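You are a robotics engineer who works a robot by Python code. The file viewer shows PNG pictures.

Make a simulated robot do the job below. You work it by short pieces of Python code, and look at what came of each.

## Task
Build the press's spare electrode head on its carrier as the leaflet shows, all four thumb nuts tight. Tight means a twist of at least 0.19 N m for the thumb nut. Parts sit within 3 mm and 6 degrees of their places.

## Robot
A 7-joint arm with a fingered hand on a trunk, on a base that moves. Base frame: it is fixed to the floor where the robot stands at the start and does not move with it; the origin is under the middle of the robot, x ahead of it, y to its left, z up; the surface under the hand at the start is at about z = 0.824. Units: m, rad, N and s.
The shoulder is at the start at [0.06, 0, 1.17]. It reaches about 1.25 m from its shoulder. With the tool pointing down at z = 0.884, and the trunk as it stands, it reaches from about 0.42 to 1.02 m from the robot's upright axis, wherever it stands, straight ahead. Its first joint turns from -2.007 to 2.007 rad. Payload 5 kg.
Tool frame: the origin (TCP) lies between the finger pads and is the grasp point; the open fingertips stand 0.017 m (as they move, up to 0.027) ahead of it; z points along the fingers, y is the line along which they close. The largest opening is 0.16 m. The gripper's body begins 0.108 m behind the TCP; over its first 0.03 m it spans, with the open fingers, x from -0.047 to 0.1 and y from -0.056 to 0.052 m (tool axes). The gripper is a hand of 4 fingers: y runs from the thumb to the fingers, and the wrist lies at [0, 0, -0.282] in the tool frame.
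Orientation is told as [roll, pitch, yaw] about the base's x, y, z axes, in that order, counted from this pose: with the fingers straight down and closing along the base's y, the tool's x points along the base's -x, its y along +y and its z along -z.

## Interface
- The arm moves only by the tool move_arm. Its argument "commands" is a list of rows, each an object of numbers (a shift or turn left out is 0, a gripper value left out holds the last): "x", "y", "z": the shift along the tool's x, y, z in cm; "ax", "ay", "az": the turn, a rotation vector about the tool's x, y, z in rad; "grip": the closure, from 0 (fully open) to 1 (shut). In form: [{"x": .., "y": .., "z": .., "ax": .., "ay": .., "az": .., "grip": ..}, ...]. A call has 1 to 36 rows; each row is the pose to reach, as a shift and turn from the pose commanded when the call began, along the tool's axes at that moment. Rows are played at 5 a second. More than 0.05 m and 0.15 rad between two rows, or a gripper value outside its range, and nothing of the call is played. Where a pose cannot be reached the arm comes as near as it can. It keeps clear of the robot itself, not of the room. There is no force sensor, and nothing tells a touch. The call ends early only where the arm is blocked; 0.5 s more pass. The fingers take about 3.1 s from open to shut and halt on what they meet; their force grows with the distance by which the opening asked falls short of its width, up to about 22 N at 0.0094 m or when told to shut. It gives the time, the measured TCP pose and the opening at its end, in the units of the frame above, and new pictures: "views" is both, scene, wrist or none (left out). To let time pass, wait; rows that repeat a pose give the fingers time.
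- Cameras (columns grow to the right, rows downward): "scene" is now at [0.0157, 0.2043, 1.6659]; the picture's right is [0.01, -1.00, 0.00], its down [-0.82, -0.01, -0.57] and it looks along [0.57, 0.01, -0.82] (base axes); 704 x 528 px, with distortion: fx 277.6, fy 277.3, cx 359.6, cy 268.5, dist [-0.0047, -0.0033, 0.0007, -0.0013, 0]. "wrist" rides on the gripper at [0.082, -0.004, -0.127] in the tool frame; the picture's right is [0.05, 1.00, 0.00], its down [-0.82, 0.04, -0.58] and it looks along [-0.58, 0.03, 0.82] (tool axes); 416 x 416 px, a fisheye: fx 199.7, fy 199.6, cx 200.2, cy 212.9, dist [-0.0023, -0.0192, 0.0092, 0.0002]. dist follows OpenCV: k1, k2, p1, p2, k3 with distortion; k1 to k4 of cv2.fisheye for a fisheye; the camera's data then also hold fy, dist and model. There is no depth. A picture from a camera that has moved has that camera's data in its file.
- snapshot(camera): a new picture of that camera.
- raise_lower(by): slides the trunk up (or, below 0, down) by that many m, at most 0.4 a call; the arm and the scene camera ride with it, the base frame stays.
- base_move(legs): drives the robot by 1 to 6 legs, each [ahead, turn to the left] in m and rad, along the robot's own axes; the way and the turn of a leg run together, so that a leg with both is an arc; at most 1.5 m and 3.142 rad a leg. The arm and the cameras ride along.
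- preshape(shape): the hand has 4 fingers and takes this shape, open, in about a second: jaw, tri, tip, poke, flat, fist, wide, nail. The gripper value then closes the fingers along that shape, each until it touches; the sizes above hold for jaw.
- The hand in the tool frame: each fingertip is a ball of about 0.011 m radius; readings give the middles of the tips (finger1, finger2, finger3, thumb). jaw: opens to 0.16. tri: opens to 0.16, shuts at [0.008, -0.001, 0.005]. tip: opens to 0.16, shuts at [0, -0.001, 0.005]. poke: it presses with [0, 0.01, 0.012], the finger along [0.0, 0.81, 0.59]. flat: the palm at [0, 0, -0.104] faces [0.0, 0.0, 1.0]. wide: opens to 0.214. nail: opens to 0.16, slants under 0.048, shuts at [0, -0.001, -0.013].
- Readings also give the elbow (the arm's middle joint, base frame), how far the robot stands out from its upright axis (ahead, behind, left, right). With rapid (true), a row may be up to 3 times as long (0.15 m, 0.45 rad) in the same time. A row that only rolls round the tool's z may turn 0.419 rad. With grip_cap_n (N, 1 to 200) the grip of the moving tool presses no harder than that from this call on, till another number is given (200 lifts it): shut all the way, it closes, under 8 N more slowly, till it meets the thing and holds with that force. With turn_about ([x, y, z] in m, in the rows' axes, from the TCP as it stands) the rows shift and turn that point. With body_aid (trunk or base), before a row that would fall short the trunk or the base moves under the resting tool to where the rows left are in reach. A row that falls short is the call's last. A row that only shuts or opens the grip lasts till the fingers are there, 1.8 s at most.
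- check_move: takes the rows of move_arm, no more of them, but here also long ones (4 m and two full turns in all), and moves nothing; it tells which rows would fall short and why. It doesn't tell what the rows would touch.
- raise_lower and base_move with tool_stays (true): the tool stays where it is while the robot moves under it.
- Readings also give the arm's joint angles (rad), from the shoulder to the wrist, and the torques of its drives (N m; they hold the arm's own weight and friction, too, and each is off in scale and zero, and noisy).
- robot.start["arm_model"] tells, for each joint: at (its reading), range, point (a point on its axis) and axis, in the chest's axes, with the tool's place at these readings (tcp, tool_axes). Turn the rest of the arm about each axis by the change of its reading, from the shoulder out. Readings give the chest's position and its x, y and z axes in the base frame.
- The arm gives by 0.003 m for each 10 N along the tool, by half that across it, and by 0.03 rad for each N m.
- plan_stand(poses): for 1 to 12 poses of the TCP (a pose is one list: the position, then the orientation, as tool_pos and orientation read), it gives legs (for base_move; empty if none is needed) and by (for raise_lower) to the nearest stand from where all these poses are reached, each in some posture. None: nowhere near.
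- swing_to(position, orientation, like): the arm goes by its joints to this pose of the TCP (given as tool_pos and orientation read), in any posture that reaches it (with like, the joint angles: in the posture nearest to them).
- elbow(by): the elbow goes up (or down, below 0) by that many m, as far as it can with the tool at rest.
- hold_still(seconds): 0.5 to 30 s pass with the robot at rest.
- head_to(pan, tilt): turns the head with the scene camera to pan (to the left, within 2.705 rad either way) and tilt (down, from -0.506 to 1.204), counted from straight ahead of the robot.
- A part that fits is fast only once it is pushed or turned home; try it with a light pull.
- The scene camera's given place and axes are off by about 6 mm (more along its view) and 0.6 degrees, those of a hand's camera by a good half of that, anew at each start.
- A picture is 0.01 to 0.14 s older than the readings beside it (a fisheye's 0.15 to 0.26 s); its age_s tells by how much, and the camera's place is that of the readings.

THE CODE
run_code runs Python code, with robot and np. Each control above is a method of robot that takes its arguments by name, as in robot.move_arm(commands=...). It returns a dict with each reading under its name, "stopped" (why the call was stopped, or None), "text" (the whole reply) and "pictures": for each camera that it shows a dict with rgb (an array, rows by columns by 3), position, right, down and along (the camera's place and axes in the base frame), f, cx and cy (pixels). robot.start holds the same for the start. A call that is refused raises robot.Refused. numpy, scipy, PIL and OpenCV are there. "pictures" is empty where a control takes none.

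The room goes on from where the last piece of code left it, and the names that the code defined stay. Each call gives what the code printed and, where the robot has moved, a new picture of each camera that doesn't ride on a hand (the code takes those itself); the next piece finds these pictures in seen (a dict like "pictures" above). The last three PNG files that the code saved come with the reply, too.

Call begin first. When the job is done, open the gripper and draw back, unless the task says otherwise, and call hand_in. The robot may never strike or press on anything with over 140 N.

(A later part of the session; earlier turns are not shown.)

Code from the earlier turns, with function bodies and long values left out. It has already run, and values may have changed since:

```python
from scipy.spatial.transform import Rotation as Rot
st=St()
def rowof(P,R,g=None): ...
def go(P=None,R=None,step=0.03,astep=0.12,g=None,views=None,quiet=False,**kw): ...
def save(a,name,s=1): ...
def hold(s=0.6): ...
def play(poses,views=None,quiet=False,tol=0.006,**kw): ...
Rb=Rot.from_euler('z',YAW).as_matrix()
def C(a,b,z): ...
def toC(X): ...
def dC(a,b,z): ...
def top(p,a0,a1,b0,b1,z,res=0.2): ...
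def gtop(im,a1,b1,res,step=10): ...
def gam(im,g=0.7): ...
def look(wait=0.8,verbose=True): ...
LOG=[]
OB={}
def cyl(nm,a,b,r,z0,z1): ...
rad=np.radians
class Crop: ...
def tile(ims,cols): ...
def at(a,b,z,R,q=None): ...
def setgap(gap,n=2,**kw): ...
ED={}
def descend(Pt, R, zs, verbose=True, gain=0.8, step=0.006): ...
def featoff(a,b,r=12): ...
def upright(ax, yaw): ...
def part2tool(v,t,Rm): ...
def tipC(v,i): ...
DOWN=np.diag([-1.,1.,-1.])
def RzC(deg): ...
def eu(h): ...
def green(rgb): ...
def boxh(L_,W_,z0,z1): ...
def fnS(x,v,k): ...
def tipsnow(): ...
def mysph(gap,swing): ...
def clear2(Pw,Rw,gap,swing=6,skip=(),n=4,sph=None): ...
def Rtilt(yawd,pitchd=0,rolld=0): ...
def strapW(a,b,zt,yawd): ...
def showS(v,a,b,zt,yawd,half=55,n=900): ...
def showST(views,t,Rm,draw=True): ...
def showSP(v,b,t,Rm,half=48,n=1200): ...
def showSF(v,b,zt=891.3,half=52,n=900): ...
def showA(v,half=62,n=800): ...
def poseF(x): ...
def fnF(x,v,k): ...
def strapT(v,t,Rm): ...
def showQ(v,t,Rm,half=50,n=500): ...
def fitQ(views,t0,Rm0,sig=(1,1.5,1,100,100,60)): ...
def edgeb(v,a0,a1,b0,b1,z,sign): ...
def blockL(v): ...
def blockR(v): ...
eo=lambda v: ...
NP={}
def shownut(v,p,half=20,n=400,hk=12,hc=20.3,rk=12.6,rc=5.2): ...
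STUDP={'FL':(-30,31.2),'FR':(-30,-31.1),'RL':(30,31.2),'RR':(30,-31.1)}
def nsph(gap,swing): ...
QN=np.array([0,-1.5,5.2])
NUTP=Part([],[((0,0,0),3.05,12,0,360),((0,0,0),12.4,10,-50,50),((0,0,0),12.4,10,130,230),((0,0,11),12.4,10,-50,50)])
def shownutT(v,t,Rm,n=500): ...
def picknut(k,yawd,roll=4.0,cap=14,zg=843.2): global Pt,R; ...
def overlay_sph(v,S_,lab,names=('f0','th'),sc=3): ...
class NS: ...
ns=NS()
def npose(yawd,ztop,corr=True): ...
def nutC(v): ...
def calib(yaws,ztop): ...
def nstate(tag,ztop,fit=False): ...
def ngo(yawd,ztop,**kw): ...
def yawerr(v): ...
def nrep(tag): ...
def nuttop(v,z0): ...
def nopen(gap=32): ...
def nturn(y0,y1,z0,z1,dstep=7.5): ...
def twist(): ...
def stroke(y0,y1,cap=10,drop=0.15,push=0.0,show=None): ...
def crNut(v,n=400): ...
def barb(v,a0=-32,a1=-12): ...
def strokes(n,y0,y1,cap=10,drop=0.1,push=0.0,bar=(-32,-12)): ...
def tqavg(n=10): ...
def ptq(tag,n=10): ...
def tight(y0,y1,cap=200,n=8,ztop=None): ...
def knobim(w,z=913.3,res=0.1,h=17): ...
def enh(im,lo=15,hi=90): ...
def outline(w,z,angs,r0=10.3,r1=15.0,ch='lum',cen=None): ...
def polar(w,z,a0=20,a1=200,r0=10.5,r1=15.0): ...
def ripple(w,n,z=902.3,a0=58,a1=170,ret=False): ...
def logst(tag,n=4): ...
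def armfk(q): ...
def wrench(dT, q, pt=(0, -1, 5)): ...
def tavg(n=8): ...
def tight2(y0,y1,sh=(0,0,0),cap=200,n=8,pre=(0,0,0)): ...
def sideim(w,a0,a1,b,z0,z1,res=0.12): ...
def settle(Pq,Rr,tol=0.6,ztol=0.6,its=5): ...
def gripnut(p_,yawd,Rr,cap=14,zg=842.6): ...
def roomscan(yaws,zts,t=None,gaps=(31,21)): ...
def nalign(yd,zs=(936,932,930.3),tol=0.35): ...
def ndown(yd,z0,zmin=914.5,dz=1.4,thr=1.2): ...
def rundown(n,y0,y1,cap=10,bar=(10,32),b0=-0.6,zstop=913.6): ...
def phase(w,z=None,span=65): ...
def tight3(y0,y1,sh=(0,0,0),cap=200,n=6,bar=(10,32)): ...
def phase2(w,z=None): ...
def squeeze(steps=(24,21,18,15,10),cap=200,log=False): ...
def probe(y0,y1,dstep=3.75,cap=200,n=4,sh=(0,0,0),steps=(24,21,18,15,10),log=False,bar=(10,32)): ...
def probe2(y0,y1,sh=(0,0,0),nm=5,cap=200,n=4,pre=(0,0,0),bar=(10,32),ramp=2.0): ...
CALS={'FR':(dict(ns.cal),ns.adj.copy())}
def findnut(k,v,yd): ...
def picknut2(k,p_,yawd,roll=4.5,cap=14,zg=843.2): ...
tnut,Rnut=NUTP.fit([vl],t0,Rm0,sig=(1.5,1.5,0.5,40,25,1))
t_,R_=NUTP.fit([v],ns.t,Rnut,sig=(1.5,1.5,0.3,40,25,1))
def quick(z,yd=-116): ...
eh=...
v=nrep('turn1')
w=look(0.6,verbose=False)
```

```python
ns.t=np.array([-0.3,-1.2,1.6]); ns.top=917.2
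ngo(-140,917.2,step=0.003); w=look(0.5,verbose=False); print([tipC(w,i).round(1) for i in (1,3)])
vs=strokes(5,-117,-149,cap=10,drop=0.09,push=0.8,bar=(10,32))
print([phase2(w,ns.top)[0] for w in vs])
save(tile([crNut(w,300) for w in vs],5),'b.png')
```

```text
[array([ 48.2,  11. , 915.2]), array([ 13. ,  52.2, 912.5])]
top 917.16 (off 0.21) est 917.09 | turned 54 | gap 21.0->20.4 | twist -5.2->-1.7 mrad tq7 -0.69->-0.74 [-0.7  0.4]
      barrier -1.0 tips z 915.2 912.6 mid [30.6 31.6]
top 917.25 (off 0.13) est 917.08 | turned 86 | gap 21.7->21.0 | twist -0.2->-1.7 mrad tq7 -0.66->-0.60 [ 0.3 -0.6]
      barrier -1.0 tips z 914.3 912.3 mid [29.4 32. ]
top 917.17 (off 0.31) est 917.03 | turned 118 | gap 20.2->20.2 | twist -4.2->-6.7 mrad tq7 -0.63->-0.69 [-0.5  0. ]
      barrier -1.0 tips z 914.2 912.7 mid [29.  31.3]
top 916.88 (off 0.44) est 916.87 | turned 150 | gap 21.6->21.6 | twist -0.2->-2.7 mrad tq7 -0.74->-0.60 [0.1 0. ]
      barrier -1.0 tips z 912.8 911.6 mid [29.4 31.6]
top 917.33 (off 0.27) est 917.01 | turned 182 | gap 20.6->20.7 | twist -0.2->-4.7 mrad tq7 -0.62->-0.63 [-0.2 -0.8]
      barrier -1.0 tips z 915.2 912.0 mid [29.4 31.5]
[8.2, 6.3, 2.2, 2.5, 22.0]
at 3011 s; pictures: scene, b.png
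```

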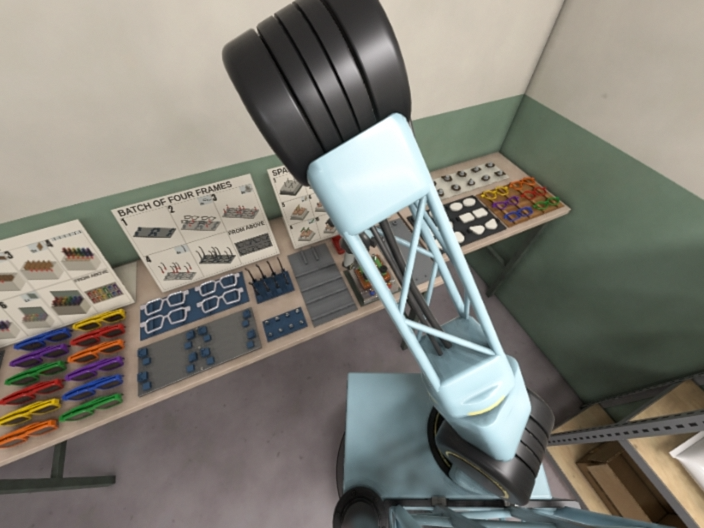

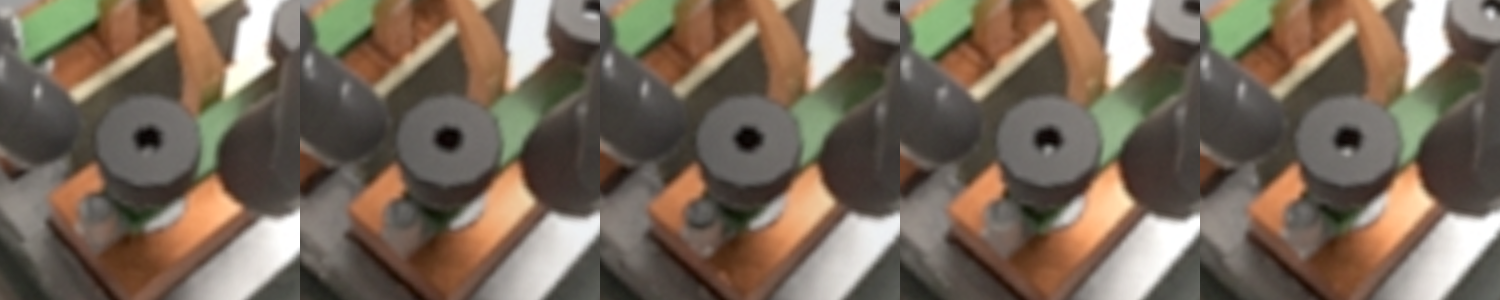

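```python
vs=rundown(20,-116,-148,b0=-1.0)
print([phase2(w,z)[0] for w,z in zip(vs,ns.hist[-len(vs):])])
save(tile([crNut(w,300) for w in vs[::2]],5),'b.png')
```

```text
214: top 917.0 tq -0.62 bar -1.0 tz 913.7/911.5
246: top 916.6 tq -0.69 bar -1.1 tz 913.9/913.4
278: top 916.6 tq -0.69 bar -1.0 tz 915.0/912.4
310: top 916.6 tq -0.50 bar -1.0 tz 914.2/912.9
342: top 916.5 tq -0.81 bar -1.0 tz 913.7/912.7
374: top 916.6 tq -0.55 bar -1.0 tz 913.2/912.0
406: top 916.3 tq -0.84 bar -1.1 tz 913.9/913.0
438: top 916.5 tq -0.60 bar -1.0 tz 913.1/912.1
470: top 916.5 tq -0.62 bar -1.0 tz 914.8/912.7
502: top 916.2 tq -0.59 bar -1.0 tz 914.2/912.9
534: top 916.1 tq -0.79 bar -1.1 tz 914.1/912.9
566: top 915.8 tq -0.69 bar -0.9 tz 914.1/911.5
598: top 915.9 tq -0.59 bar -1.1 tz 914.4/911.8
630: top 916.0 tq -0.68 bar -1.1 tz 914.4/912.0
662: top 915.8 tq -0.74 bar -1.1 tz 913.8/911.9
694: top 915.6 tq -0.54 bar -1.0 tz 912.4/911.4
726: top 915.7 tq -0.55 bar -1.1 tz 912.2/911.1
758: top 915.5 tq -0.79 bar -1.1 tz 913.5/911.5
790: top 915.5 tq -0.62 bar -1.1 tz 914.2/911.7
822: top 915.5 tq -0.62 bar -1.1 tz 913.3/911.7
est 915.3257032245112 mid [ 30.   31.1 913. ]
[0.0, 0.7, 1.6, 28.3, 26.8, 28.9, 26.3, 23.6, 25.4, 26.9, 24.0, 24.3, 26.9, 21.3, 26.2, 24.3, 21.3, 21.0, 20.7, 18.8]
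at 3143 s; pictures: scene, b.png
```

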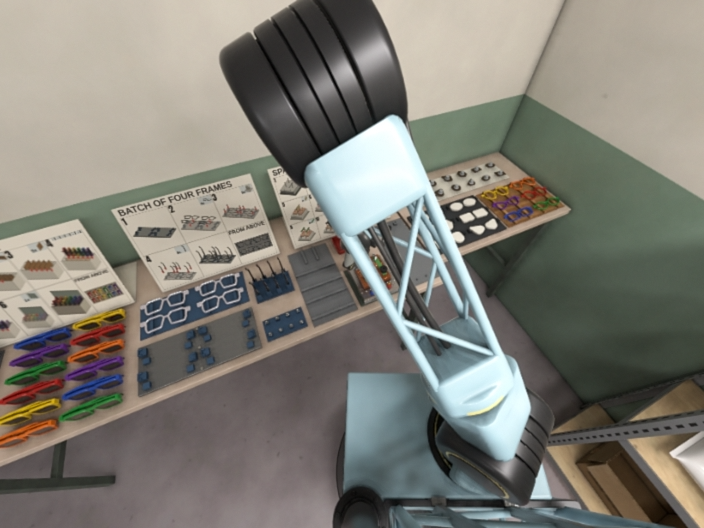

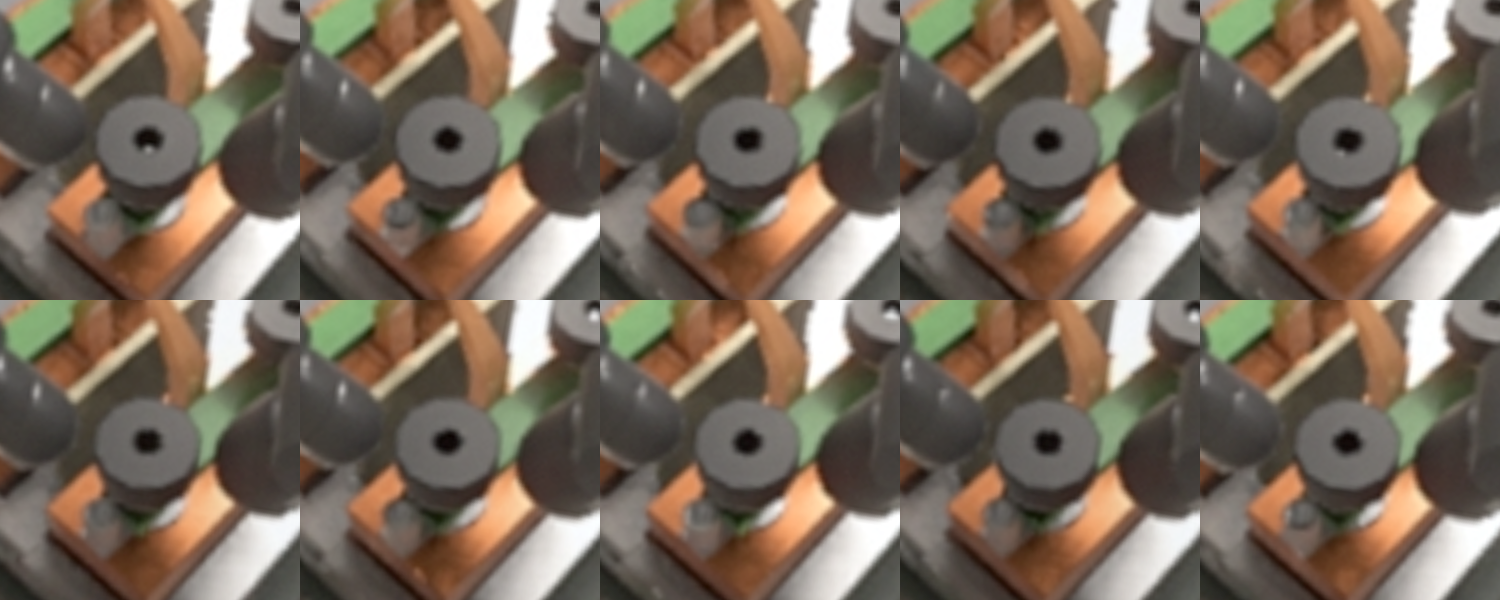

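```python
ns.t=np.array([-0.3,-1.2,1.9])
vs=rundown(20,-118,-146,b0=-1.0,zstop=913.7)
print([phase2(w,z)[0] for w,z in zip(vs,ns.hist[-len(vs):])])
save(tile([crNut(w,300) for w in vs[::2]],5),'b.png')
```

```text
Traceback (most recent call last):
  File "code237", line 6, in rundown
    with contextlib.redirect_stdout(buf): w=stroke(y0,y1,cap=cap,drop=abs(y1-y0)/360)
                                            ~~~~~~^^^^^^^^^^^^^^^^^^^^^^^^^^^^^^^^^^^
  File "code199", line 26, in stroke
    nturn(ns.yaw,y0,ns.z,ns.top+0.3)
    ~~~~~^^^^^^^^^^^^^^^^^^^^^^^^^^^
  File "code199", line 19, in nturn
    play(ps,quiet=True); ns.yaw=y1; ns.z=z1
    ~~~~^^^^^^^^^^^^^^^
  File "code17", line 15, in play
    sync(); raise RuntimeError('short')
            ^^^^^^^^^^^^^^^^^^^^^^^^^^^
RuntimeError: short
at 3166 s; pictures: scene
```

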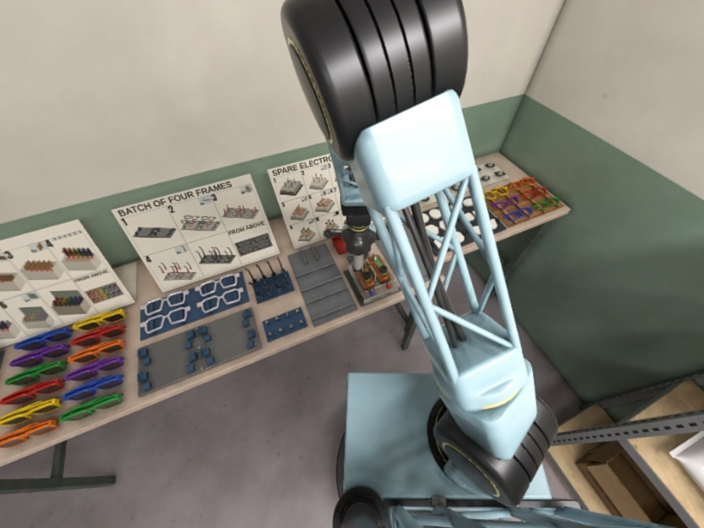

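```python
print(st.r['text'][:1200])
print(ns.yaw,ns.z,ns.top,ns.turned,ns.hist[-4:])
Pq,Rr=npose(-118,ns.top+0.3); Pq=Pq+dC(ns.adj[0],ns.adj[1],0)
print('aim',toC(Pq).round(1),'st.P',toC(st.P).round(1),'meas',toC(st.Pm).round(1),'rot diff',Rot.from_matrix(st.R@Rr.T).as_rotvec().round(4))
w=look(0.6); print([tipC(w,i).round(1) for i in (1,3)],barb(w,10,32))
save(np.hstack([crNut(w,600),Crop(w,C(0,0,895),70,600).im]),'a.png')
```

```text
t: 3166.4
tool_pos: [0.576, 0.2135, 0.9192]
orientation: [0.084, -0.001, -1.621]
finger_gap: 0.0304
shape: tip
fingertips: [[0.03, 0.1231, -0.0151], [-0.0006, 0.0267, 0.0067], [-0.0304, 0.1227, -0.0129], [-0.0004, -0.0291, 0.0036]]
joint angles: [-0.789, 0.553, -0.447, 2.138, 0.443, 0.457, 0.065]
joint torques: [0.84, -29.19, -3.07, -10.37, 0.21, -0.51, -0.62]
elbow: [0.2836, 0.1967, 1.5731]
joints allow a turn about the tool's z of: [3.491, -4.538]
trunk travel left (down, up): [-0.525, 0.465]
robot x, y, heading: [-0.0012, 0.0006, 0.003]
stands out: [0.715, 0.31, 0.35, 0.35]
chest position: [-0.0003, 0.0004, 1.171]
chest axes: [[1.0, 0.0, 0.0], [0.0, 1.0, -0.0002], [0.0, 0.0002, 1.0]]
head pan, tilt: [0.012, 0.958]
-146 915.0810807641017 914.9902111016054 906 [np.float64(915.1403078285803), np.float64(915.001442580608), np.float64(914.7171596968486), np.float64(915.199341439109)]
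aim [ 28.8  31.6 913.4] st.P [ 28.5  29.6 919.2] meas [ 28.5  29.6 919.2] rot diff [-0.0041 -0.002   0.0033]
loc n=9/205 TCP [ 30.81  30.7  918.3 ] sd [0.14 0.08 0.12] -cmd [ 2.26  1.08 -0.9 ] rot-cmd [ 0.5 -1.4 -3.9]
[array([ 54.5,  17.4, 913.9]), array([  5.3,  43.8, 912.2])] -0.6
at 3167 s; pictures: scene, a.png
```

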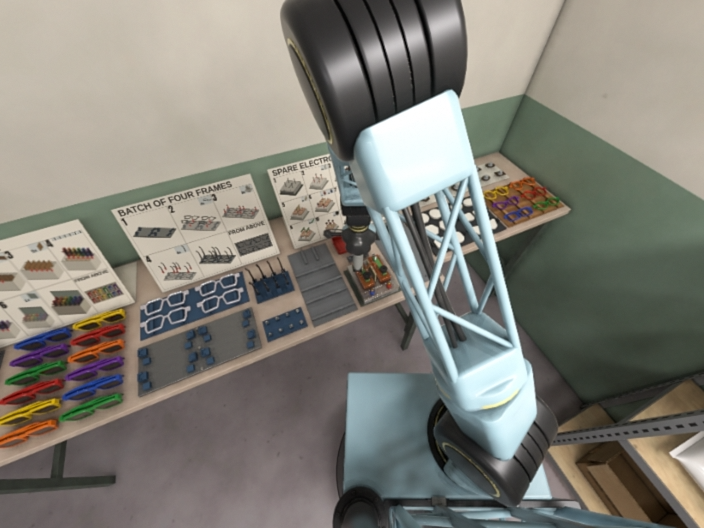

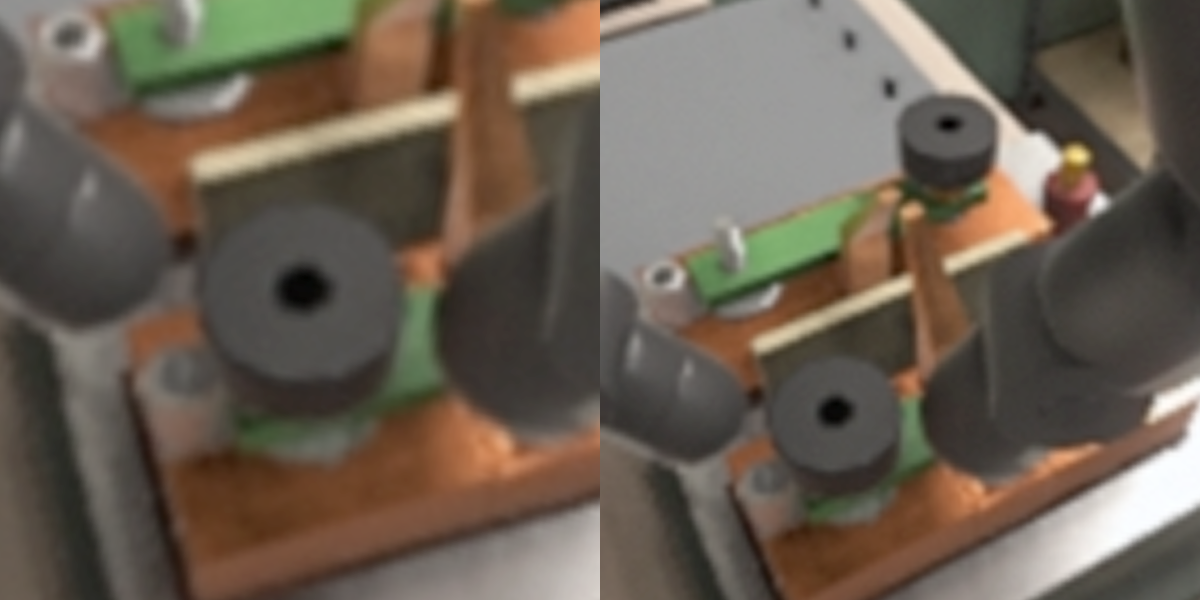

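```python
ns.yaw=-118; ns.z=915.3
def rebase(w):
    e_=(w['Pt']-w['Pc'])@Rb*1000; ys=sorted(ns.cal); c_=np.array([np.interp(ns.yaw,ys,[ns.cal[y_][i] for y_ in ys]) for i in range(3)])
    ns.cal={y_:v_+e_-c_ for y_,v_ in ns.cal.items()}; ns.adj=np.zeros(2)
rebase(w); ngo(-118,915.3,step=0.003); w,e=nstate('chk',915.3); print(((st.Pm-st.P)@Rb*1000).round(1),[tipC(w,i).round(1) for i in (1,3)])
ngo(-146,915.3,step=0.003); w,e=nstate('chk',915.3); print(((st.Pm-st.P)@Rb*1000).round(1),[tipC(w,i).round(1) for i in (1,3)])
```

```text
chk cmd 915.3 true z 915.46 dxy [0.19 -0.11] dz 0.16 gap 30.4 tq [-30.45  -9.61  -0.62]
[ 0.8  1.8 -1.4] [array([ 54.9,  17.6, 913. ]), array([  5.7,  44.1, 911.5])]
chk cmd 915.3 true z 914.38 dxy [-0.09 -0.35] dz -0.92 gap 30.4 tq [-29.9   -9.32  -0.64]
[ 0.3  1.2 -2.9] [array([ 45.3,   7.2, 911.8]), array([ 14.5,  53.9, 910.5])]
at 3170 s; pictures: scene
```

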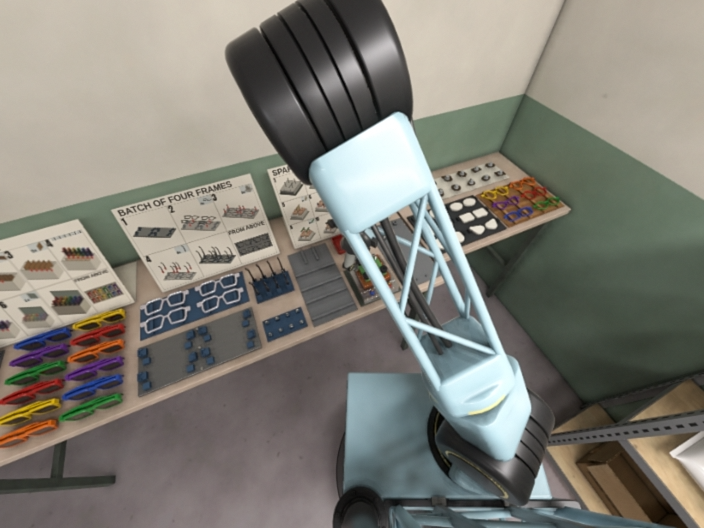

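```python
ns.t=np.array([-0.3,-1.2,2.3])
vs=rundown(18,-118,-146,b0=-1.0,zstop=913.6)
print([phase2(w,z)[0] for w,z in zip(vs,ns.hist[-len(vs):])])
save(tile([crNut(w,300) for w in vs[::2]],5),'b.png')
```

```text
934: top 915.1 tq -0.87 bar -1.1 tz 911.8/910.5
962: top 914.7 tq -0.60 bar -1.0 tz 912.1/910.1
990: top 914.6 tq -0.65 bar -1.0 tz 912.1/909.7
1018: top 914.4 tq -0.65 bar -1.0 tz 910.5/910.0
1046: top 914.2 tq -0.70 bar -1.0 tz 913.4/910.7
1074: top 914.3 tq -0.55 bar -1.0 tz 911.9/909.5
1102: top 914.5 tq -0.77 bar -1.0 tz 912.4/909.4
1130: top 914.7 tq -0.58 bar -1.0 tz 911.8/910.2
1158: top 914.5 tq -0.68 bar -1.2 tz 911.6/910.2
1186: top 914.4 tq -0.62 bar -1.1 tz 911.5/909.7
1214: top 914.3 tq -0.58 bar -1.1 tz 912.3/910.5
1242: top 914.2 tq -0.67 bar -1.2 tz 910.7/909.7
1270: top 913.9 tq -0.72 bar -1.0 tz 912.1/909.5
1298: top 914.1 tq -0.57 bar -1.2 tz 912.3/909.6
1326: top 913.8 tq -0.60 bar -1.1 tz 912.6/908.7
1354: top 913.8 tq -0.74 bar -1.1 tz 909.9/908.6
1382: top 913.9 tq -0.55 bar -0.9 tz 911.6/908.9
1410: top 913.6 tq -0.48 bar -1.1 tz 911.5/909.1
est 913.5989406659689 mid [ 30.5  31.2 910.7]
[24.9, 28.4, 7.3, 9.2, 10.2, 18.7, 19.4, 24.7, 24.6, 28.7, 7.3, 3.4, 15.7, 16.3, 19.6, 23.5, 24.3, 0.3]
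at 3282 s; pictures: scene, b.png
```

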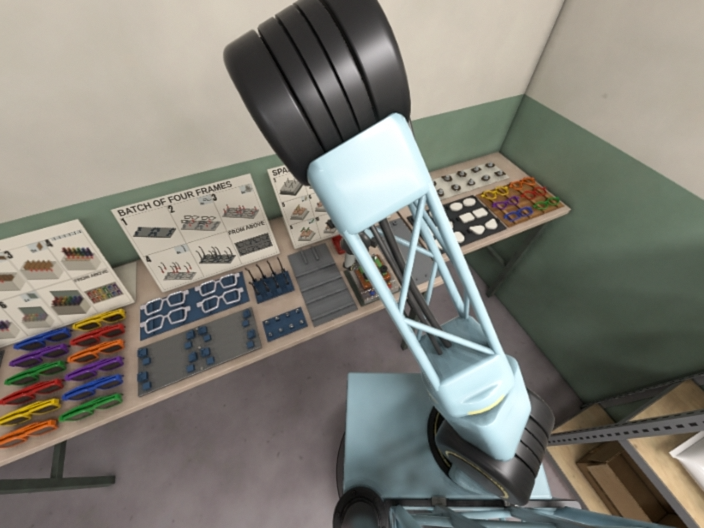

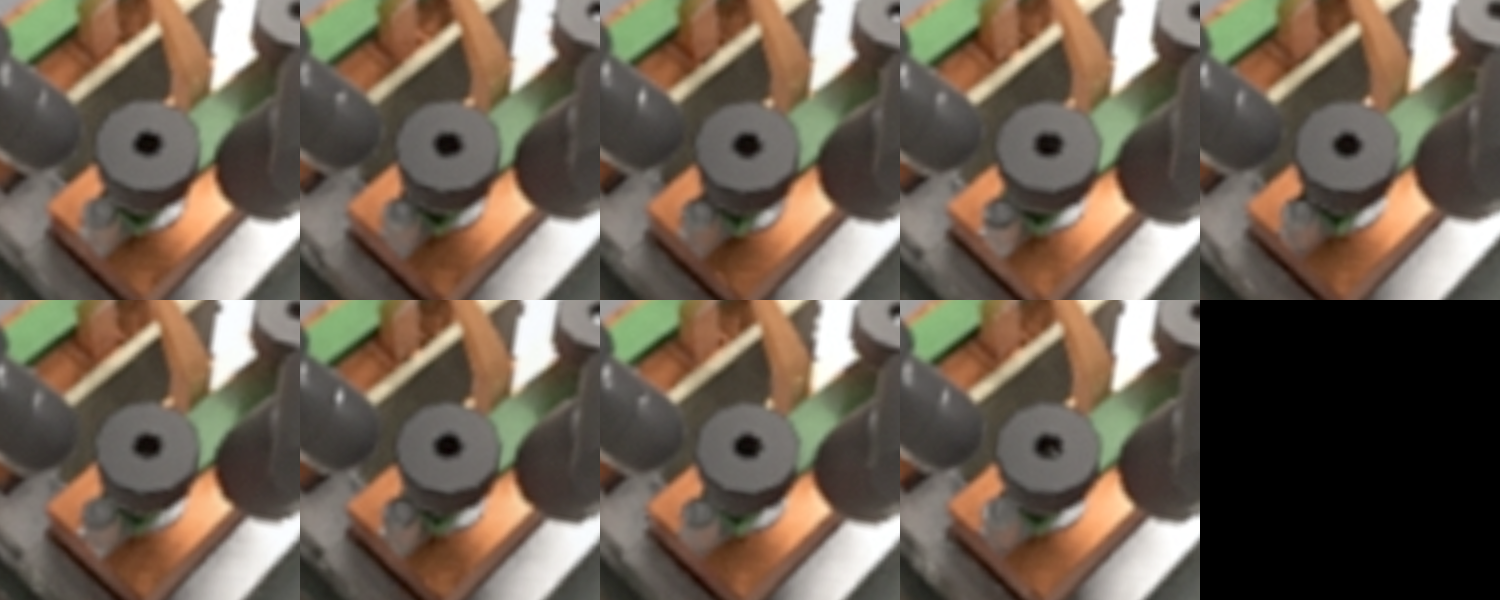

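```python
ns.top=913.5
for i in range(3): Ms=probe2(-118,-147,sh=(0,-2,0),nm=4,n=4)
w=LOG[-1]; save(crNut(w,600),'a.png')
```

```text
sh (0, -2, 0) pre (0, 0, 0)
  -125 ph  8.1 al  -2 Mz 0.040 Fxy [-1.  -0.2] gap 21.3 f [20.4  7. ] th [-22.6   3. ] idle [97. 95.]
  -132 ph  4.3 al   2 Mz 0.018 Fxy [-3.  1.] gap 21.2 f [20.4  7. ] th [-21.1   3.4] idle [97. 95.]
  -140 ph 24.6 al  -1 Mz 0.101 Fxy [-0.3  2.9] gap 20.7 f [20.4  7. ] th [-21.1   3.4] idle [97. 95.]
  -147 ph 17.0 al  -1 Mz 0.120 Fxy [0.8 3. ] gap 20.8 f [20.4  7. ] th [-21.1   3.4] idle [97. 95.]
  open ph 18.9 bar -1.0 top 913.52 max 0.120
sh (0, -2, 0) pre (0, 0, 0)
  -125 ph 13.6 al   4 Mz 0.105 Fxy [-2.5  0. ] gap 20.0 f [19.1  6. ] th [-20.9   3.1] idle [94. 95.]
  -132 ph  6.0 al   4 Mz 0.126 Fxy [-2.3  3.3] gap 19.8 f [19.1  6. ] th [-20.9   3.1] idle [94. 95.]
  -140 ph 27.2 al   2 Mz 0.112 Fxy [-1.3  4.6] gap 19.4 f [20.4  5.2] th [-21.8   3. ] idle [94. 95.]
  -147 ph 22.2 al   4 Mz 0.166 Fxy [0.2 5.6] gap 19.3 f [20.4  5.2] th [-20.9   3.2] idle [94. 95.]
  open ph 20.6 bar -1.0 top 913.58 max 0.166
sh (0, -2, 0) pre (0, 0, 0)
  -125 ph 20.9 al  11 Mz 0.055 Fxy [-1.1  2.6] gap 21.3 f [19.7  6.2] th [-21.7   2.9] idle [100. 101.]
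  -132 ph 25.6 al  -7 Mz 0.135 Fxy [-0.4  4.4] gap 21.3 f [19.7  6.2] th [-21.1   2.9] idle [100.  95.]
  -140 ph 14.8 al -10 Mz 0.205 Fxy [1.1 5.5] gap 21.3 f [19.7  6.2] th [-21.1   2.9] idle [100.  95.]
  -147 ph 23.1 al   5 Mz 0.215 Fxy [2.7 5.8] gap 21.3 f [19.7  6.2] th [-21.1   2.9] idle [100.  95.]
  open ph 10.2 bar -0.9 top 913.41 max 0.215
at 3358 s; pictures: scene, a.png
```

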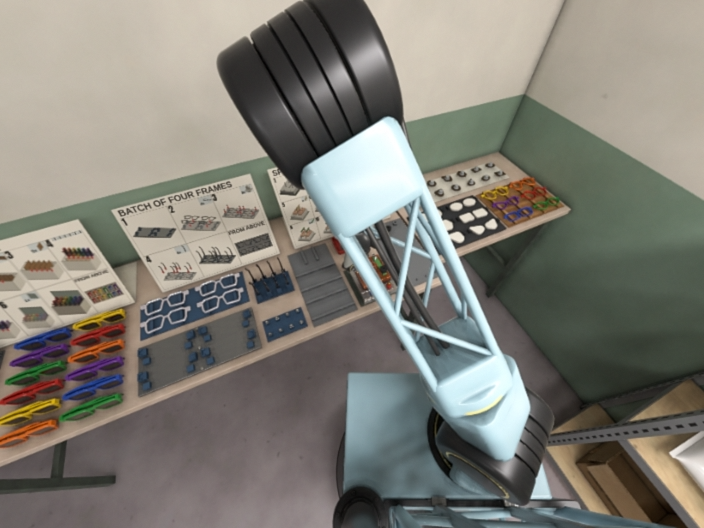

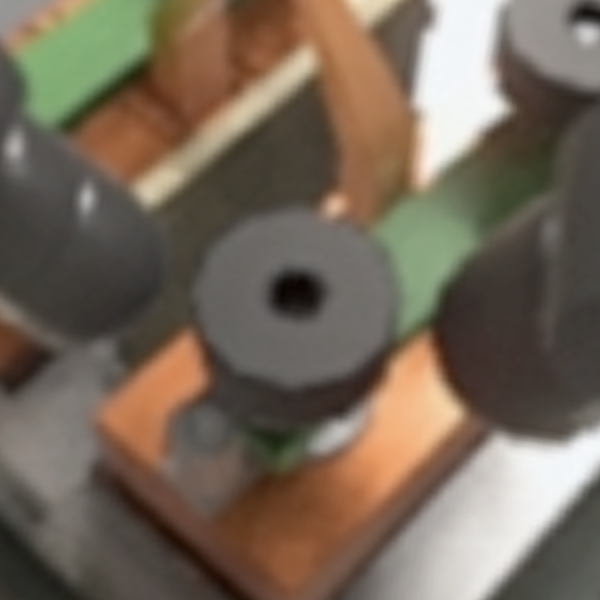

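```python
for i in range(3):
    Ms=probe2(-117,-147,sh=(0,-2.5,0),nm=4,n=5)
    if max(Ms)>0.3: break
w=LOG[-1]; save(crNut(w,600),'a.png')
```

```text
sh (0, -2.5, 0) pre (0, 0, 0)
  -124 ph 14.5 al   4 Mz 0.171 Fxy [-0.5  2. ] gap 22.4 f [19.4  6.3] th [-23.1   3.2] idle [94. 94.]
  -132 ph 11.7 al   9 Mz 0.171 Fxy [0.9 3.1] gap 21.9 f [19.4  6.3] th [-23.1   3.2] idle [94. 94.]
  -140 ph  5.3 al  10 Mz 0.102 Fxy [2.3 4.3] gap 21.2 f [19.4  6.3] th [-21.6   3.5] idle [94. 94.]
  -147 ph 10.9 al  -7 Mz 0.183 Fxy [-0.   4.6] gap 21.1 f [19.4  6.3] th [-21.3   2.8] idle [94. 94.]
  open ph 11.5 bar -1.0 top 913.44 max 0.183
sh (0, -2.5, 0) pre (0, 0, 0)
  -124 ph  9.2 al  -1 Mz 0.166 Fxy [0.8 1.6] gap 21.3 f [20.   5.6] th [-22.6   4.2] idle [95. 95.]
  -132 ph  5.9 al   3 Mz 0.220 Fxy [-1.9  3.2] gap 20.1 f [20.   5.6] th [-21.9   4.4] idle [95. 95.]
  -140 ph  2.7 al   7 Mz 0.155 Fxy [0.5 3.6] gap 19.8 f [20.2  5.6] th [-21.8   4.7] idle [95. 95.]
  -147 ph 28.2 al  10 Mz 0.115 Fxy [1.4 5.5] gap 19.8 f [20.   5.8] th [-21.1   3.8] idle [95. 95.]
  open ph 29.9 bar -1.1 top 913.67 max 0.220
sh (0, -2.5, 0) pre (0, 0, 0)
  -124 ph 29.2 al -11 Mz 0.214 Fxy [-1.4  2.3] gap 19.8 f [20.1  6.2] th [-22.4   4.7] idle [98. 95.]
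  -132 ph 20.1 al -13 Mz 0.253 Fxy [-2.2  4.2] gap 19.4 f [20.1  6.2] th [-20.7   3.9] idle [98. 95.]
  -140 ph 11.8 al -14 Mz 0.256 Fxy [-0.8  4.7] gap 19.4 f [20.1  6.2] th [-20.7   3.9] idle [95. 94.]
  -147 ph  4.1 al -14 Mz 0.296 Fxy [-0.7  5.3] gap 19.4 f [20.1  6.2] th [-20.7   3.9] idle [94. 94.]
  open ph 6.7 bar -1.0 top 913.31 max 0.296
at 3439 s; pictures: scene, a.png
```

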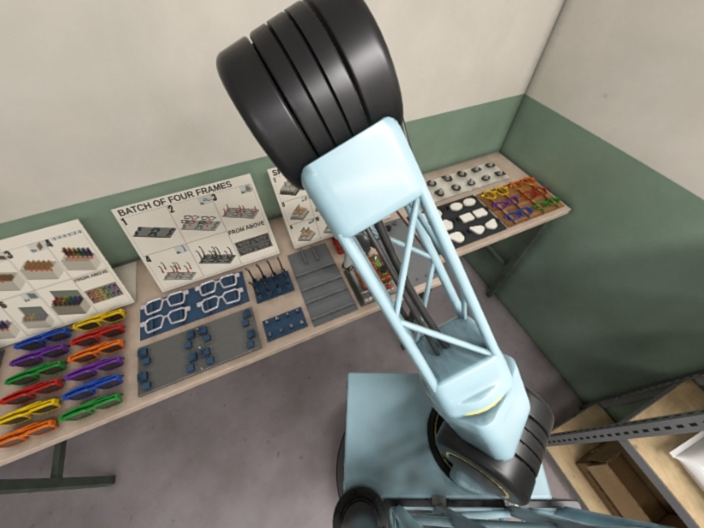

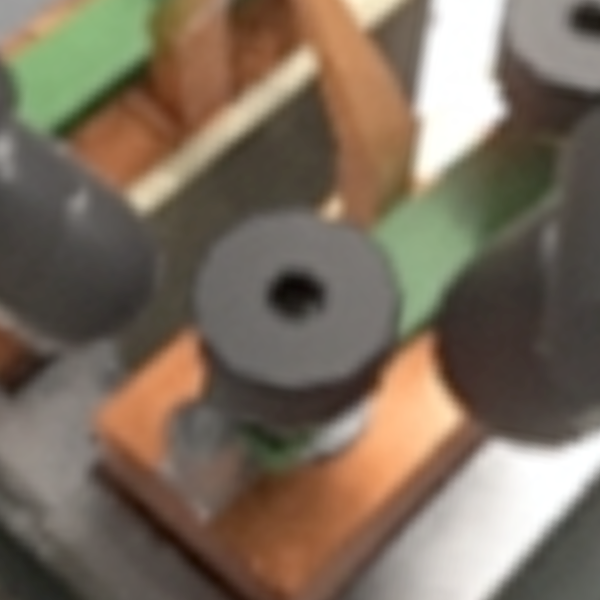

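```python
CALS['RL']=(dict(ns.cal),ns.adj.copy())
go(st.P+np.array([0,0,0.02]),st.R,step=0.006,quiet=True); go(st.P+np.array([0,0,0.045]),st.R,step=0.02,quiet=True)
cyl('nutRL',30,31.2,12.7,892,913.4)
ns.stud='RR'; ns.t=np.array([-0.3,-1.2,2.0]); ns.cal={}; ns.adj=np.zeros(2); ns.hist=[]; ns.turned=0
roomscan((-32,-36,-60,-64),(916.3,913.2))
go(*npose(-48,978,False),quiet=True); v=look()
calib([-32,-48,-66,-48,-32],945)
k='nut3'; NP[k]=np.array([181.7,-164.0,846.3])
for yd in range(-270,76,15):
    p_=NP[k]; Rr=Rtilt(yd,0,4.5); Pq=at(p_[0],p_[1],843.2,Rr,QN)
    c1_=clear2(Pq,Rr,35,skip=(k,'table'),n=1,sph=nsph(35,0)); c2_=clear2(Pq,Rr,22,skip=(k,'table'),n=1,sph=nsph(22,6))
    if min(c1_[0][0],c2_[0][0])>0: print(k,yd,c1_,c2_)
```

```text
top 916.3
    -32 [[(6.9, 'barrier', 'f0'), (11.9, 'strapR', 'th')], [(7.3, 'barrier', 'f0'), (10.2, 'strapR', 'th')]]
    -36 [[(8.0, 'barrier', 'f0'), (11.3, 'strapR', 'th')], [(8.2, 'barrier', 'f0'), (9.8, 'lugR', 'f0')]]
    -60 [[(8.1, 'strapR', 'th'), (8.2, 'lugR', 'f0')], [(6.1, 'lugR', 'f0'), (8.1, 'strapR', 'th')]]
    -64 [[(7.7, 'lugR', 'f0'), (7.8, 'eRp', 'th')], [(5.7, 'lugR', 'f0'), (7.4, 'eRp', 'th')]]
top 913.2
    -32 [[(4.4, 'barrier', 'f0'), (9.4, 'strapR', 'th')], [(4.9, 'barrier', 'f0'), (7.4, 'strapR', 'th')]]
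    -36 [[(5.7, 'barrier', 'f0'), (8.8, 'strapR', 'th')], [(5.9, 'barrier', 'f0'), (7.0, 'strapR', 'th')]]
    -60 [[(5.1, 'strapR', 'th'), (5.7, 'lugR', 'f0')], [(3.3, 'lugR', 'f0'), (5.1, 'strapR', 'th')]]
    -64 [[(4.8, 'strapR', 'th'), (5.1, 'lugR', 'f0')], [(2.8, 'lugR', 'f0'), (5.0, 'strapR', 'th')]]
loc n=9/314 TCP [ 31.34 -28.77 978.4 ] sd [0.14 0.11 0.13] -cmd [ 0.77  1.42 -1.69] rot-cmd [ 5.8  0.9 -5.3]
-32 [-0.61  2.2  -1.64] [-0.33  0.49 -0.1   2.08  0.26  0.56 -1.42]
-48 [ 0.44  1.3  -2.11] [-0.4   0.49 -0.18  2.09  0.3   0.54 -1.18]
-66 [ 1.72  1.13 -1.54] [-0.5   0.49 -0.28  2.11  0.38  0.52 -0.93]
-48 [ 1.28  1.16 -1.09] [-0.41  0.49 -0.19  2.09  0.31  0.55 -1.18]
-32 [ 0.71  1.56 -1.59] [-0.34  0.49 -0.11  2.08  0.25  0.56 -1.4 ]
nut3 -270 [(16.4, 'redh', 'th')] [(15.6, 'redh', 'th')]
nut3 -255 [(9.1, 'redh', 'th')] [(10.1, 'redh', 'th')]
nut3 -240 [(2.1, 'redh', 'th')] [(4.9, 'redh', 'th')]
nut3 -180 [(1.5, 'redh', 'th')] [(4.4, 'redh', 'th')]
nut3 -165 [(2.3, 'blueh', 'f0')] [(6.5, 'lhold2', 'i-30')]
nut3 45 [(3.0, 'blueh', 'th')] [(5.8, 'tray', 'i-30')]
nut3 60 [(9.2, 'blueh', 'th')] [(11.8, 'blueh', 'th')]
nut3 75 [(16.3, 'blueh', 'th')] [(17.4, 'blueh', 'th')]
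at 3453 s; pictures: scene
```

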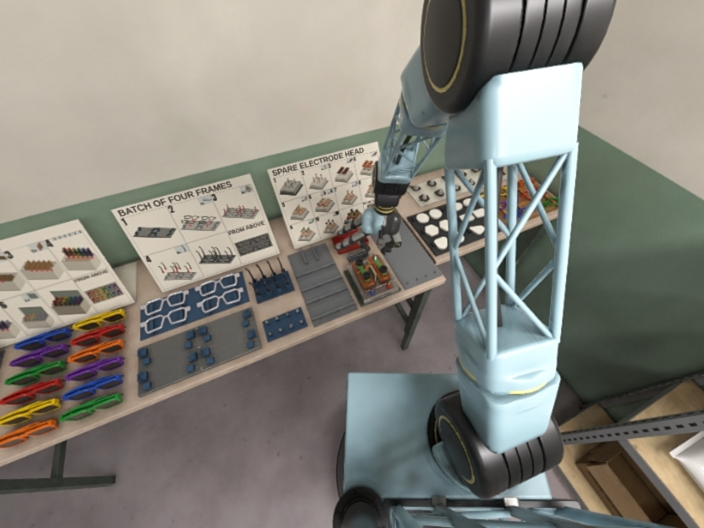

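```python
go(st.P+np.array([0,0,0.035]),st.R,quiet=True)
setgap(35,3,grip_cap_n=12)
Rr=Rtilt(68,0,4.5); p_=NP['nut3']
Pq=at(p_[0],p_[1],843.2,Rr,QN)
print(robot.check_move(commands=[rowof(at(p_[0]-30,p_[1],975,Rr,QN),Rr),rowof(at(p_[0],p_[1],915,Rr,QN),Rr),rowof(Pq,Rr)])['text'][:500])
print(clear2(Pq,Rr,35,skip=('nut3','table'),n=5,sph=nsph(35,6)),[c for c in clear2(at(p_[0],p_[1],915,Rr,QN),Rr,35,n=70,sph=nsph(35,0)) if c[1]=='leaflet'],[c for c in clear2(Pq,Rr,35,n=70,sph=nsph(35,0)) if c[1]=='leaflet'])
```

```text
gap 0.0346 [[0.0295, 0.1219, -0.0116], [-0.0004, 0.0282, 0.0055], [-0.0309, 0.124, -0.0154], [-0.0002, -0.0304, 0.004]]
every row is in reach
fingertips at the last pose, as now bent (base frame): [[0.676, 0.068, 0.867], [0.767, 0.102, 0.842], [0.671, 0.128, 0.87], [0.824, 0.105, 0.839]]
[(12.9, 'blueh', 'th'), (21.2, 'carrier', 'i-30'), (23.5, 'leaflet', 'th'), (26.4, 'redh', 'th'), (35.5, 'plateR', 'i-30')] [(59.4, 'leaflet', 'th')] [(23.5, 'leaflet', 'th')]
at 3455 s; pictures: scene
```

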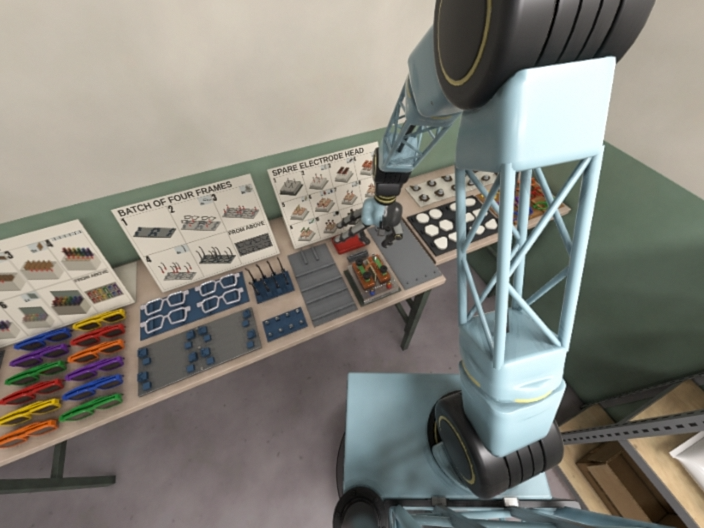

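```python
go(at(p_[0]-30,p_[1],980,Rr,QN),Rr,quiet=True); go(at(p_[0],p_[1],915,Rr,QN),Rr,step=0.02,quiet=True); v=look(); print(st.r['joint angles'])
p_=findnut('nut3',v,68); NP['nut3']=p_
v=descend(at(p_[0],p_[1],843.2,Rr,QN),Rr,[45,25]); p_=findnut('nut3',v,68); NP['nut3']=p_
STUDP['mat']=(p_[0],p_[1]); ns.stud='mat'; print(phase2(v,846.3)); ns.stud='RR'; STUDP.pop('mat')
save(gtop(gam(top(v,p_[0]-20,p_[0]+20,p_[1]-20,p_[1]+20,846.3,0.08),0.6),p_[0]+20,p_[1]+20,0.08,5),'a.png')
```

```text
loc n=10/122 TCP [ 178.24 -163.39  917.26] sd [0.13 0.13 0.13] -cmd [-2.45  0.21 -3.04] rot-cmd [ 3.9  1.9 -6.3]
[0.077, 0.848, 0.33, 1.492, -0.291, 0.932, -2.847]
nut3 [ 181.5  -163.94  846.32] was [ 181.7 -164.   846.3]
 z+45.0 true-aim [ 0.48 -0.43 -0.72] mrad [ 3.7  2.9 -5.9] gap 34.7
 z+25.0 true-aim [ 0.29  0.   -1.76] mrad [ 4.4  2.1 -6.4] gap 34.7
nut3 [ 181.67 -163.77  846.29] was [ 181.4985 -163.9387  846.3   ]
(26.2, [(8, 0.07, 0.2), (26, 0.17, 0.1), (26, 0.15, 0.06)])
at 3465 s; pictures: scene, a.png
```

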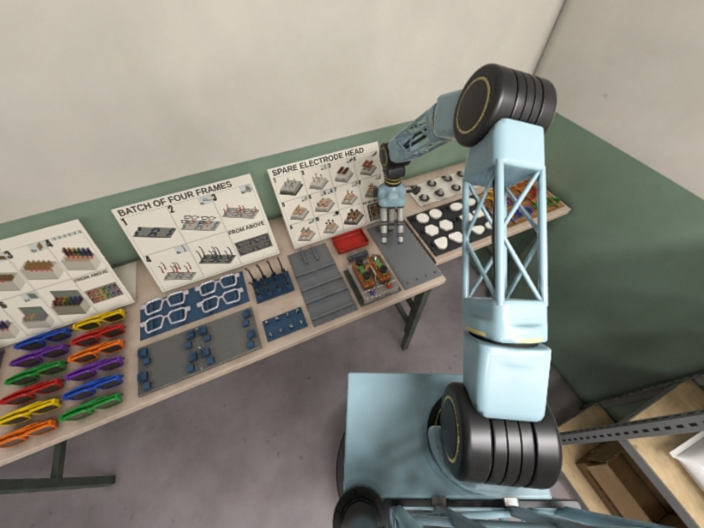

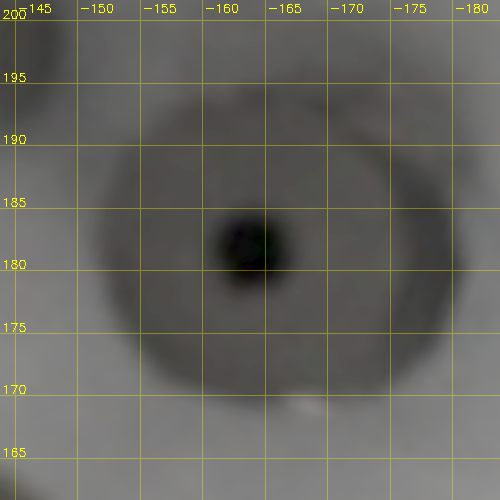

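```python
Rr=Rtilt(70,0,4.5); p_=np.array([181.6,-163.8,846.3]); Pq=at(p_[0],p_[1],843.0,Rr,QN)
v=descend(Pq,Rr,[20,10,4])
if 'nuth3' in ED: ED['nuth3']['on']=False
featoff(p_[0],p_[1],22)
v=settle(Pq,Rr,tol=0.45,ztol=0.6)
t0,Rm0=part2tool(v,p_,RzC(70)@DOWN); t_,R_=NUTP.fit([v],t0,Rm0,sig=(1.5,1.5,0.1,1,1,1)); print([tipC(v,i).round(1) for i in (1,3)])
assert abs(t_[0])<0.9
play([(st.P,st.R,1.0)]*2,grip_cap_n=11,quiet=True); hold(0.5)
go(st.P+np.array([0,0,0.006]),st.R,step=0.003,quiet=True)
for i in range(4):
    w=look(1.5,verbose=False); t_,R_=NUTP.fit([w],t_,R_,sig=(1.5,1.5,0.2,30,20,1)); print('   gap',w['gap'])
tnut,Rnut=t_,R_
save(shownutT(w,tnut,Rnut),'a.png')
```

```text
z+20.0 true-aim [ 0.23 -0.21 -1.37] mrad [ 4.4  1.9 -7.3] gap 34.7
 z+10.0 true-aim [ 1.04  0.02 -1.28] mrad [ 4.   3.7 -5.6] gap 34.7
 z+4.0 true-aim [ 0.26  0.68 -1.63] mrad [ 5.4  3.4 -4.8] gap 34.7
 settled [-0.14 -0.42  0.46]
fit t [-0.42 -1.35  2.37] d [ 0.  -0.1  0.   0.  -0.  -0. ] sd [0.1 0.1 0.1 1.  1.  1. ] n 40 res 0.16
[array([ 153.8, -153.5,  845.6]), array([ 208.6, -174.1,  842.3])]
fit t [-0.72 -0.83  2.41] d [-0.3  0.5  0.   4.9 10.3  0. ] sd [ 0.1  0.1  0.2 21.3 12.3  1. ] n 35 res 0.12
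   gap 20.7
fit t [-0.79 -0.89  2.43] d [-0.1 -0.1  0.   8.4  4.8  0. ] sd [ 0.1  0.1  0.2 21.1 12.7  1. ] n 35 res 0.12
   gap 20.7
fit t [-0.79 -0.91  2.45] d [-0.  -0.   0.  -6.3  3.   0. ] sd [ 0.1  0.1  0.2 21.3 12.3  1. ] n 35 res 0.09
   gap 20.7
fit t [-0.82 -0.86  2.48] d [-0.  0.  0.  5. -3. -0.] sd [ 0.1  0.1  0.2 21.1 12.5  1. ] n 35 res 0.10
   gap 20.7
at 3480 s; pictures: scene, a.png
```

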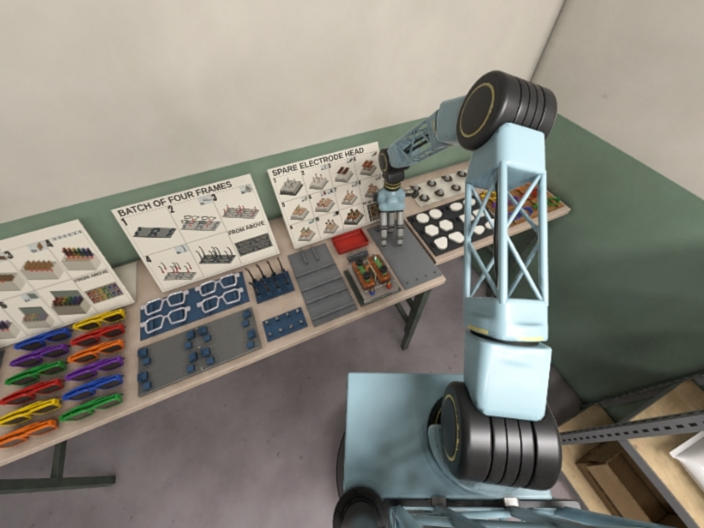

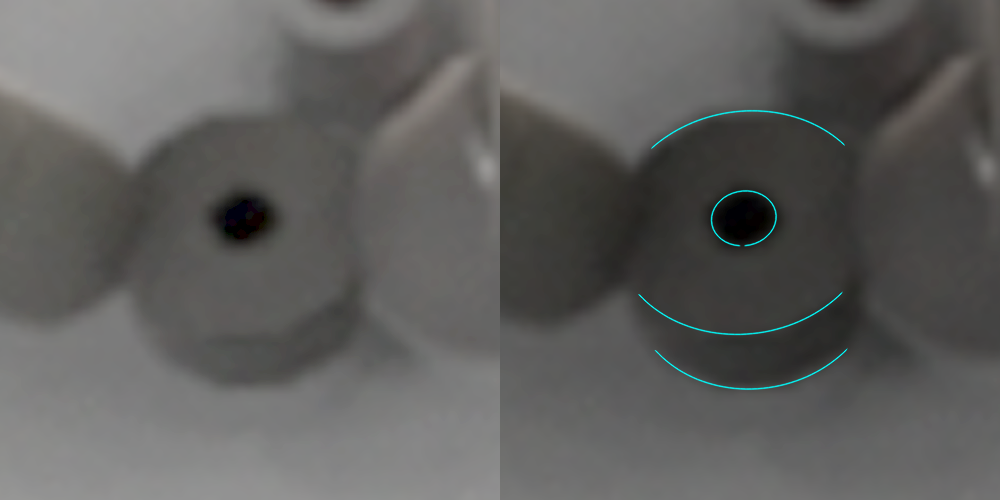

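```python
OB.pop('nut3')
go(st.P+np.array([0,0,0.03]),st.R,step=0.01,quiet=True); go(st.P+np.array([0,0,0.095]),st.R,step=0.02,quiet=True)
Rr=upright(np.array([0,-0.08,1.0]),rad(-34)); go(C(120,-140,978),Rr,step=0.02,astep=0.11,quiet=True)
w=look(0.5,verbose=False); t_,R_=NUTP.fit([w],tnut,Rnut,sig=(1.5,1.5,0.2,20,15,1)); ns.t=t_.copy(); ns.ax=np.array([0.0,-0.08,1.0])
assert abs(t_[0])<3
go(*npose(-34,975),step=0.02,quiet=True); go(*npose(-34,945),step=0.015,quiet=True)
w=look(0.5,verbose=False); t_,R_=NUTP.fit([w],ns.t,Rnut,sig=(1.5,1.5,0.2,20,15,1)); ns.t=t_.copy()
v,e=nalign(-34,tol=0.45)
t_,R_=NUTP.fit([v],ns.t,Rnut,sig=(1.5,1.5,0.2,20,15,1))
save(np.hstack([crNut(v,500),shownutT(v,ns.t,Rnut)]),'a.png')
```

```text
fit t [-0.77 -1.01  2.49] d [ 0.  -0.1  0.  -5.1  2.5  0. ] sd [ 0.1  0.1  0.2 17.3 12.6  1. ] n 33 res 0.12
fit t [-0.85 -0.55  2.49] d [-0.1  0.5  0.   0.9 -2.5 -0. ] sd [ 0.2  0.1  0.2 17.7 13.2  1. ] n 31 res 0.16
al cmd 936.0 true z 935.71 dxy [0.91 -0.61] dz -0.29 gap 21.0 tq [-31.14 -10.79  -0.63] inhand [-0.82 -0.46  2.63] ax [  -6. -114.]
al cmd 932.0 true z 932.06 dxy [0.28 -0.08] dz 0.06 gap 21.0 tq [-30.56 -10.85  -0.68]
al cmd 930.3 true z 930.30 dxy [0.48 0.18] dz 0.00 gap 21.0 tq [-30.58 -10.99  -0.57]
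al cmd 930.3 true z 930.24 dxy [0.54 0.20] dz -0.06 gap 21.0 tq [-31.42 -10.31  -0.58]
al cmd 930.3 true z 930.24 dxy [0.53 0.20] dz -0.06 gap 21.0 tq [-30.41 -10.64  -0.71]
al cmd 930.3 true z 930.24 dxy [0.59 0.22] dz -0.06 gap 21.0 tq [-31.14 -10.72  -0.63]
al cmd 930.3 true z 930.02 dxy [-0.78 -0.24] dz -0.28 gap 21.0 tq [-30.7  -11.23  -0.58]
fit t [-0.85 -0.61  2.5 ] d [-0.  -0.1  0.  -2.1 -4.1 -0. ] sd [ 0.2  0.1  0.2 17.7 13.1  1. ] n 34 res 0.15
at 3498 s; pictures: scene, a.png
```

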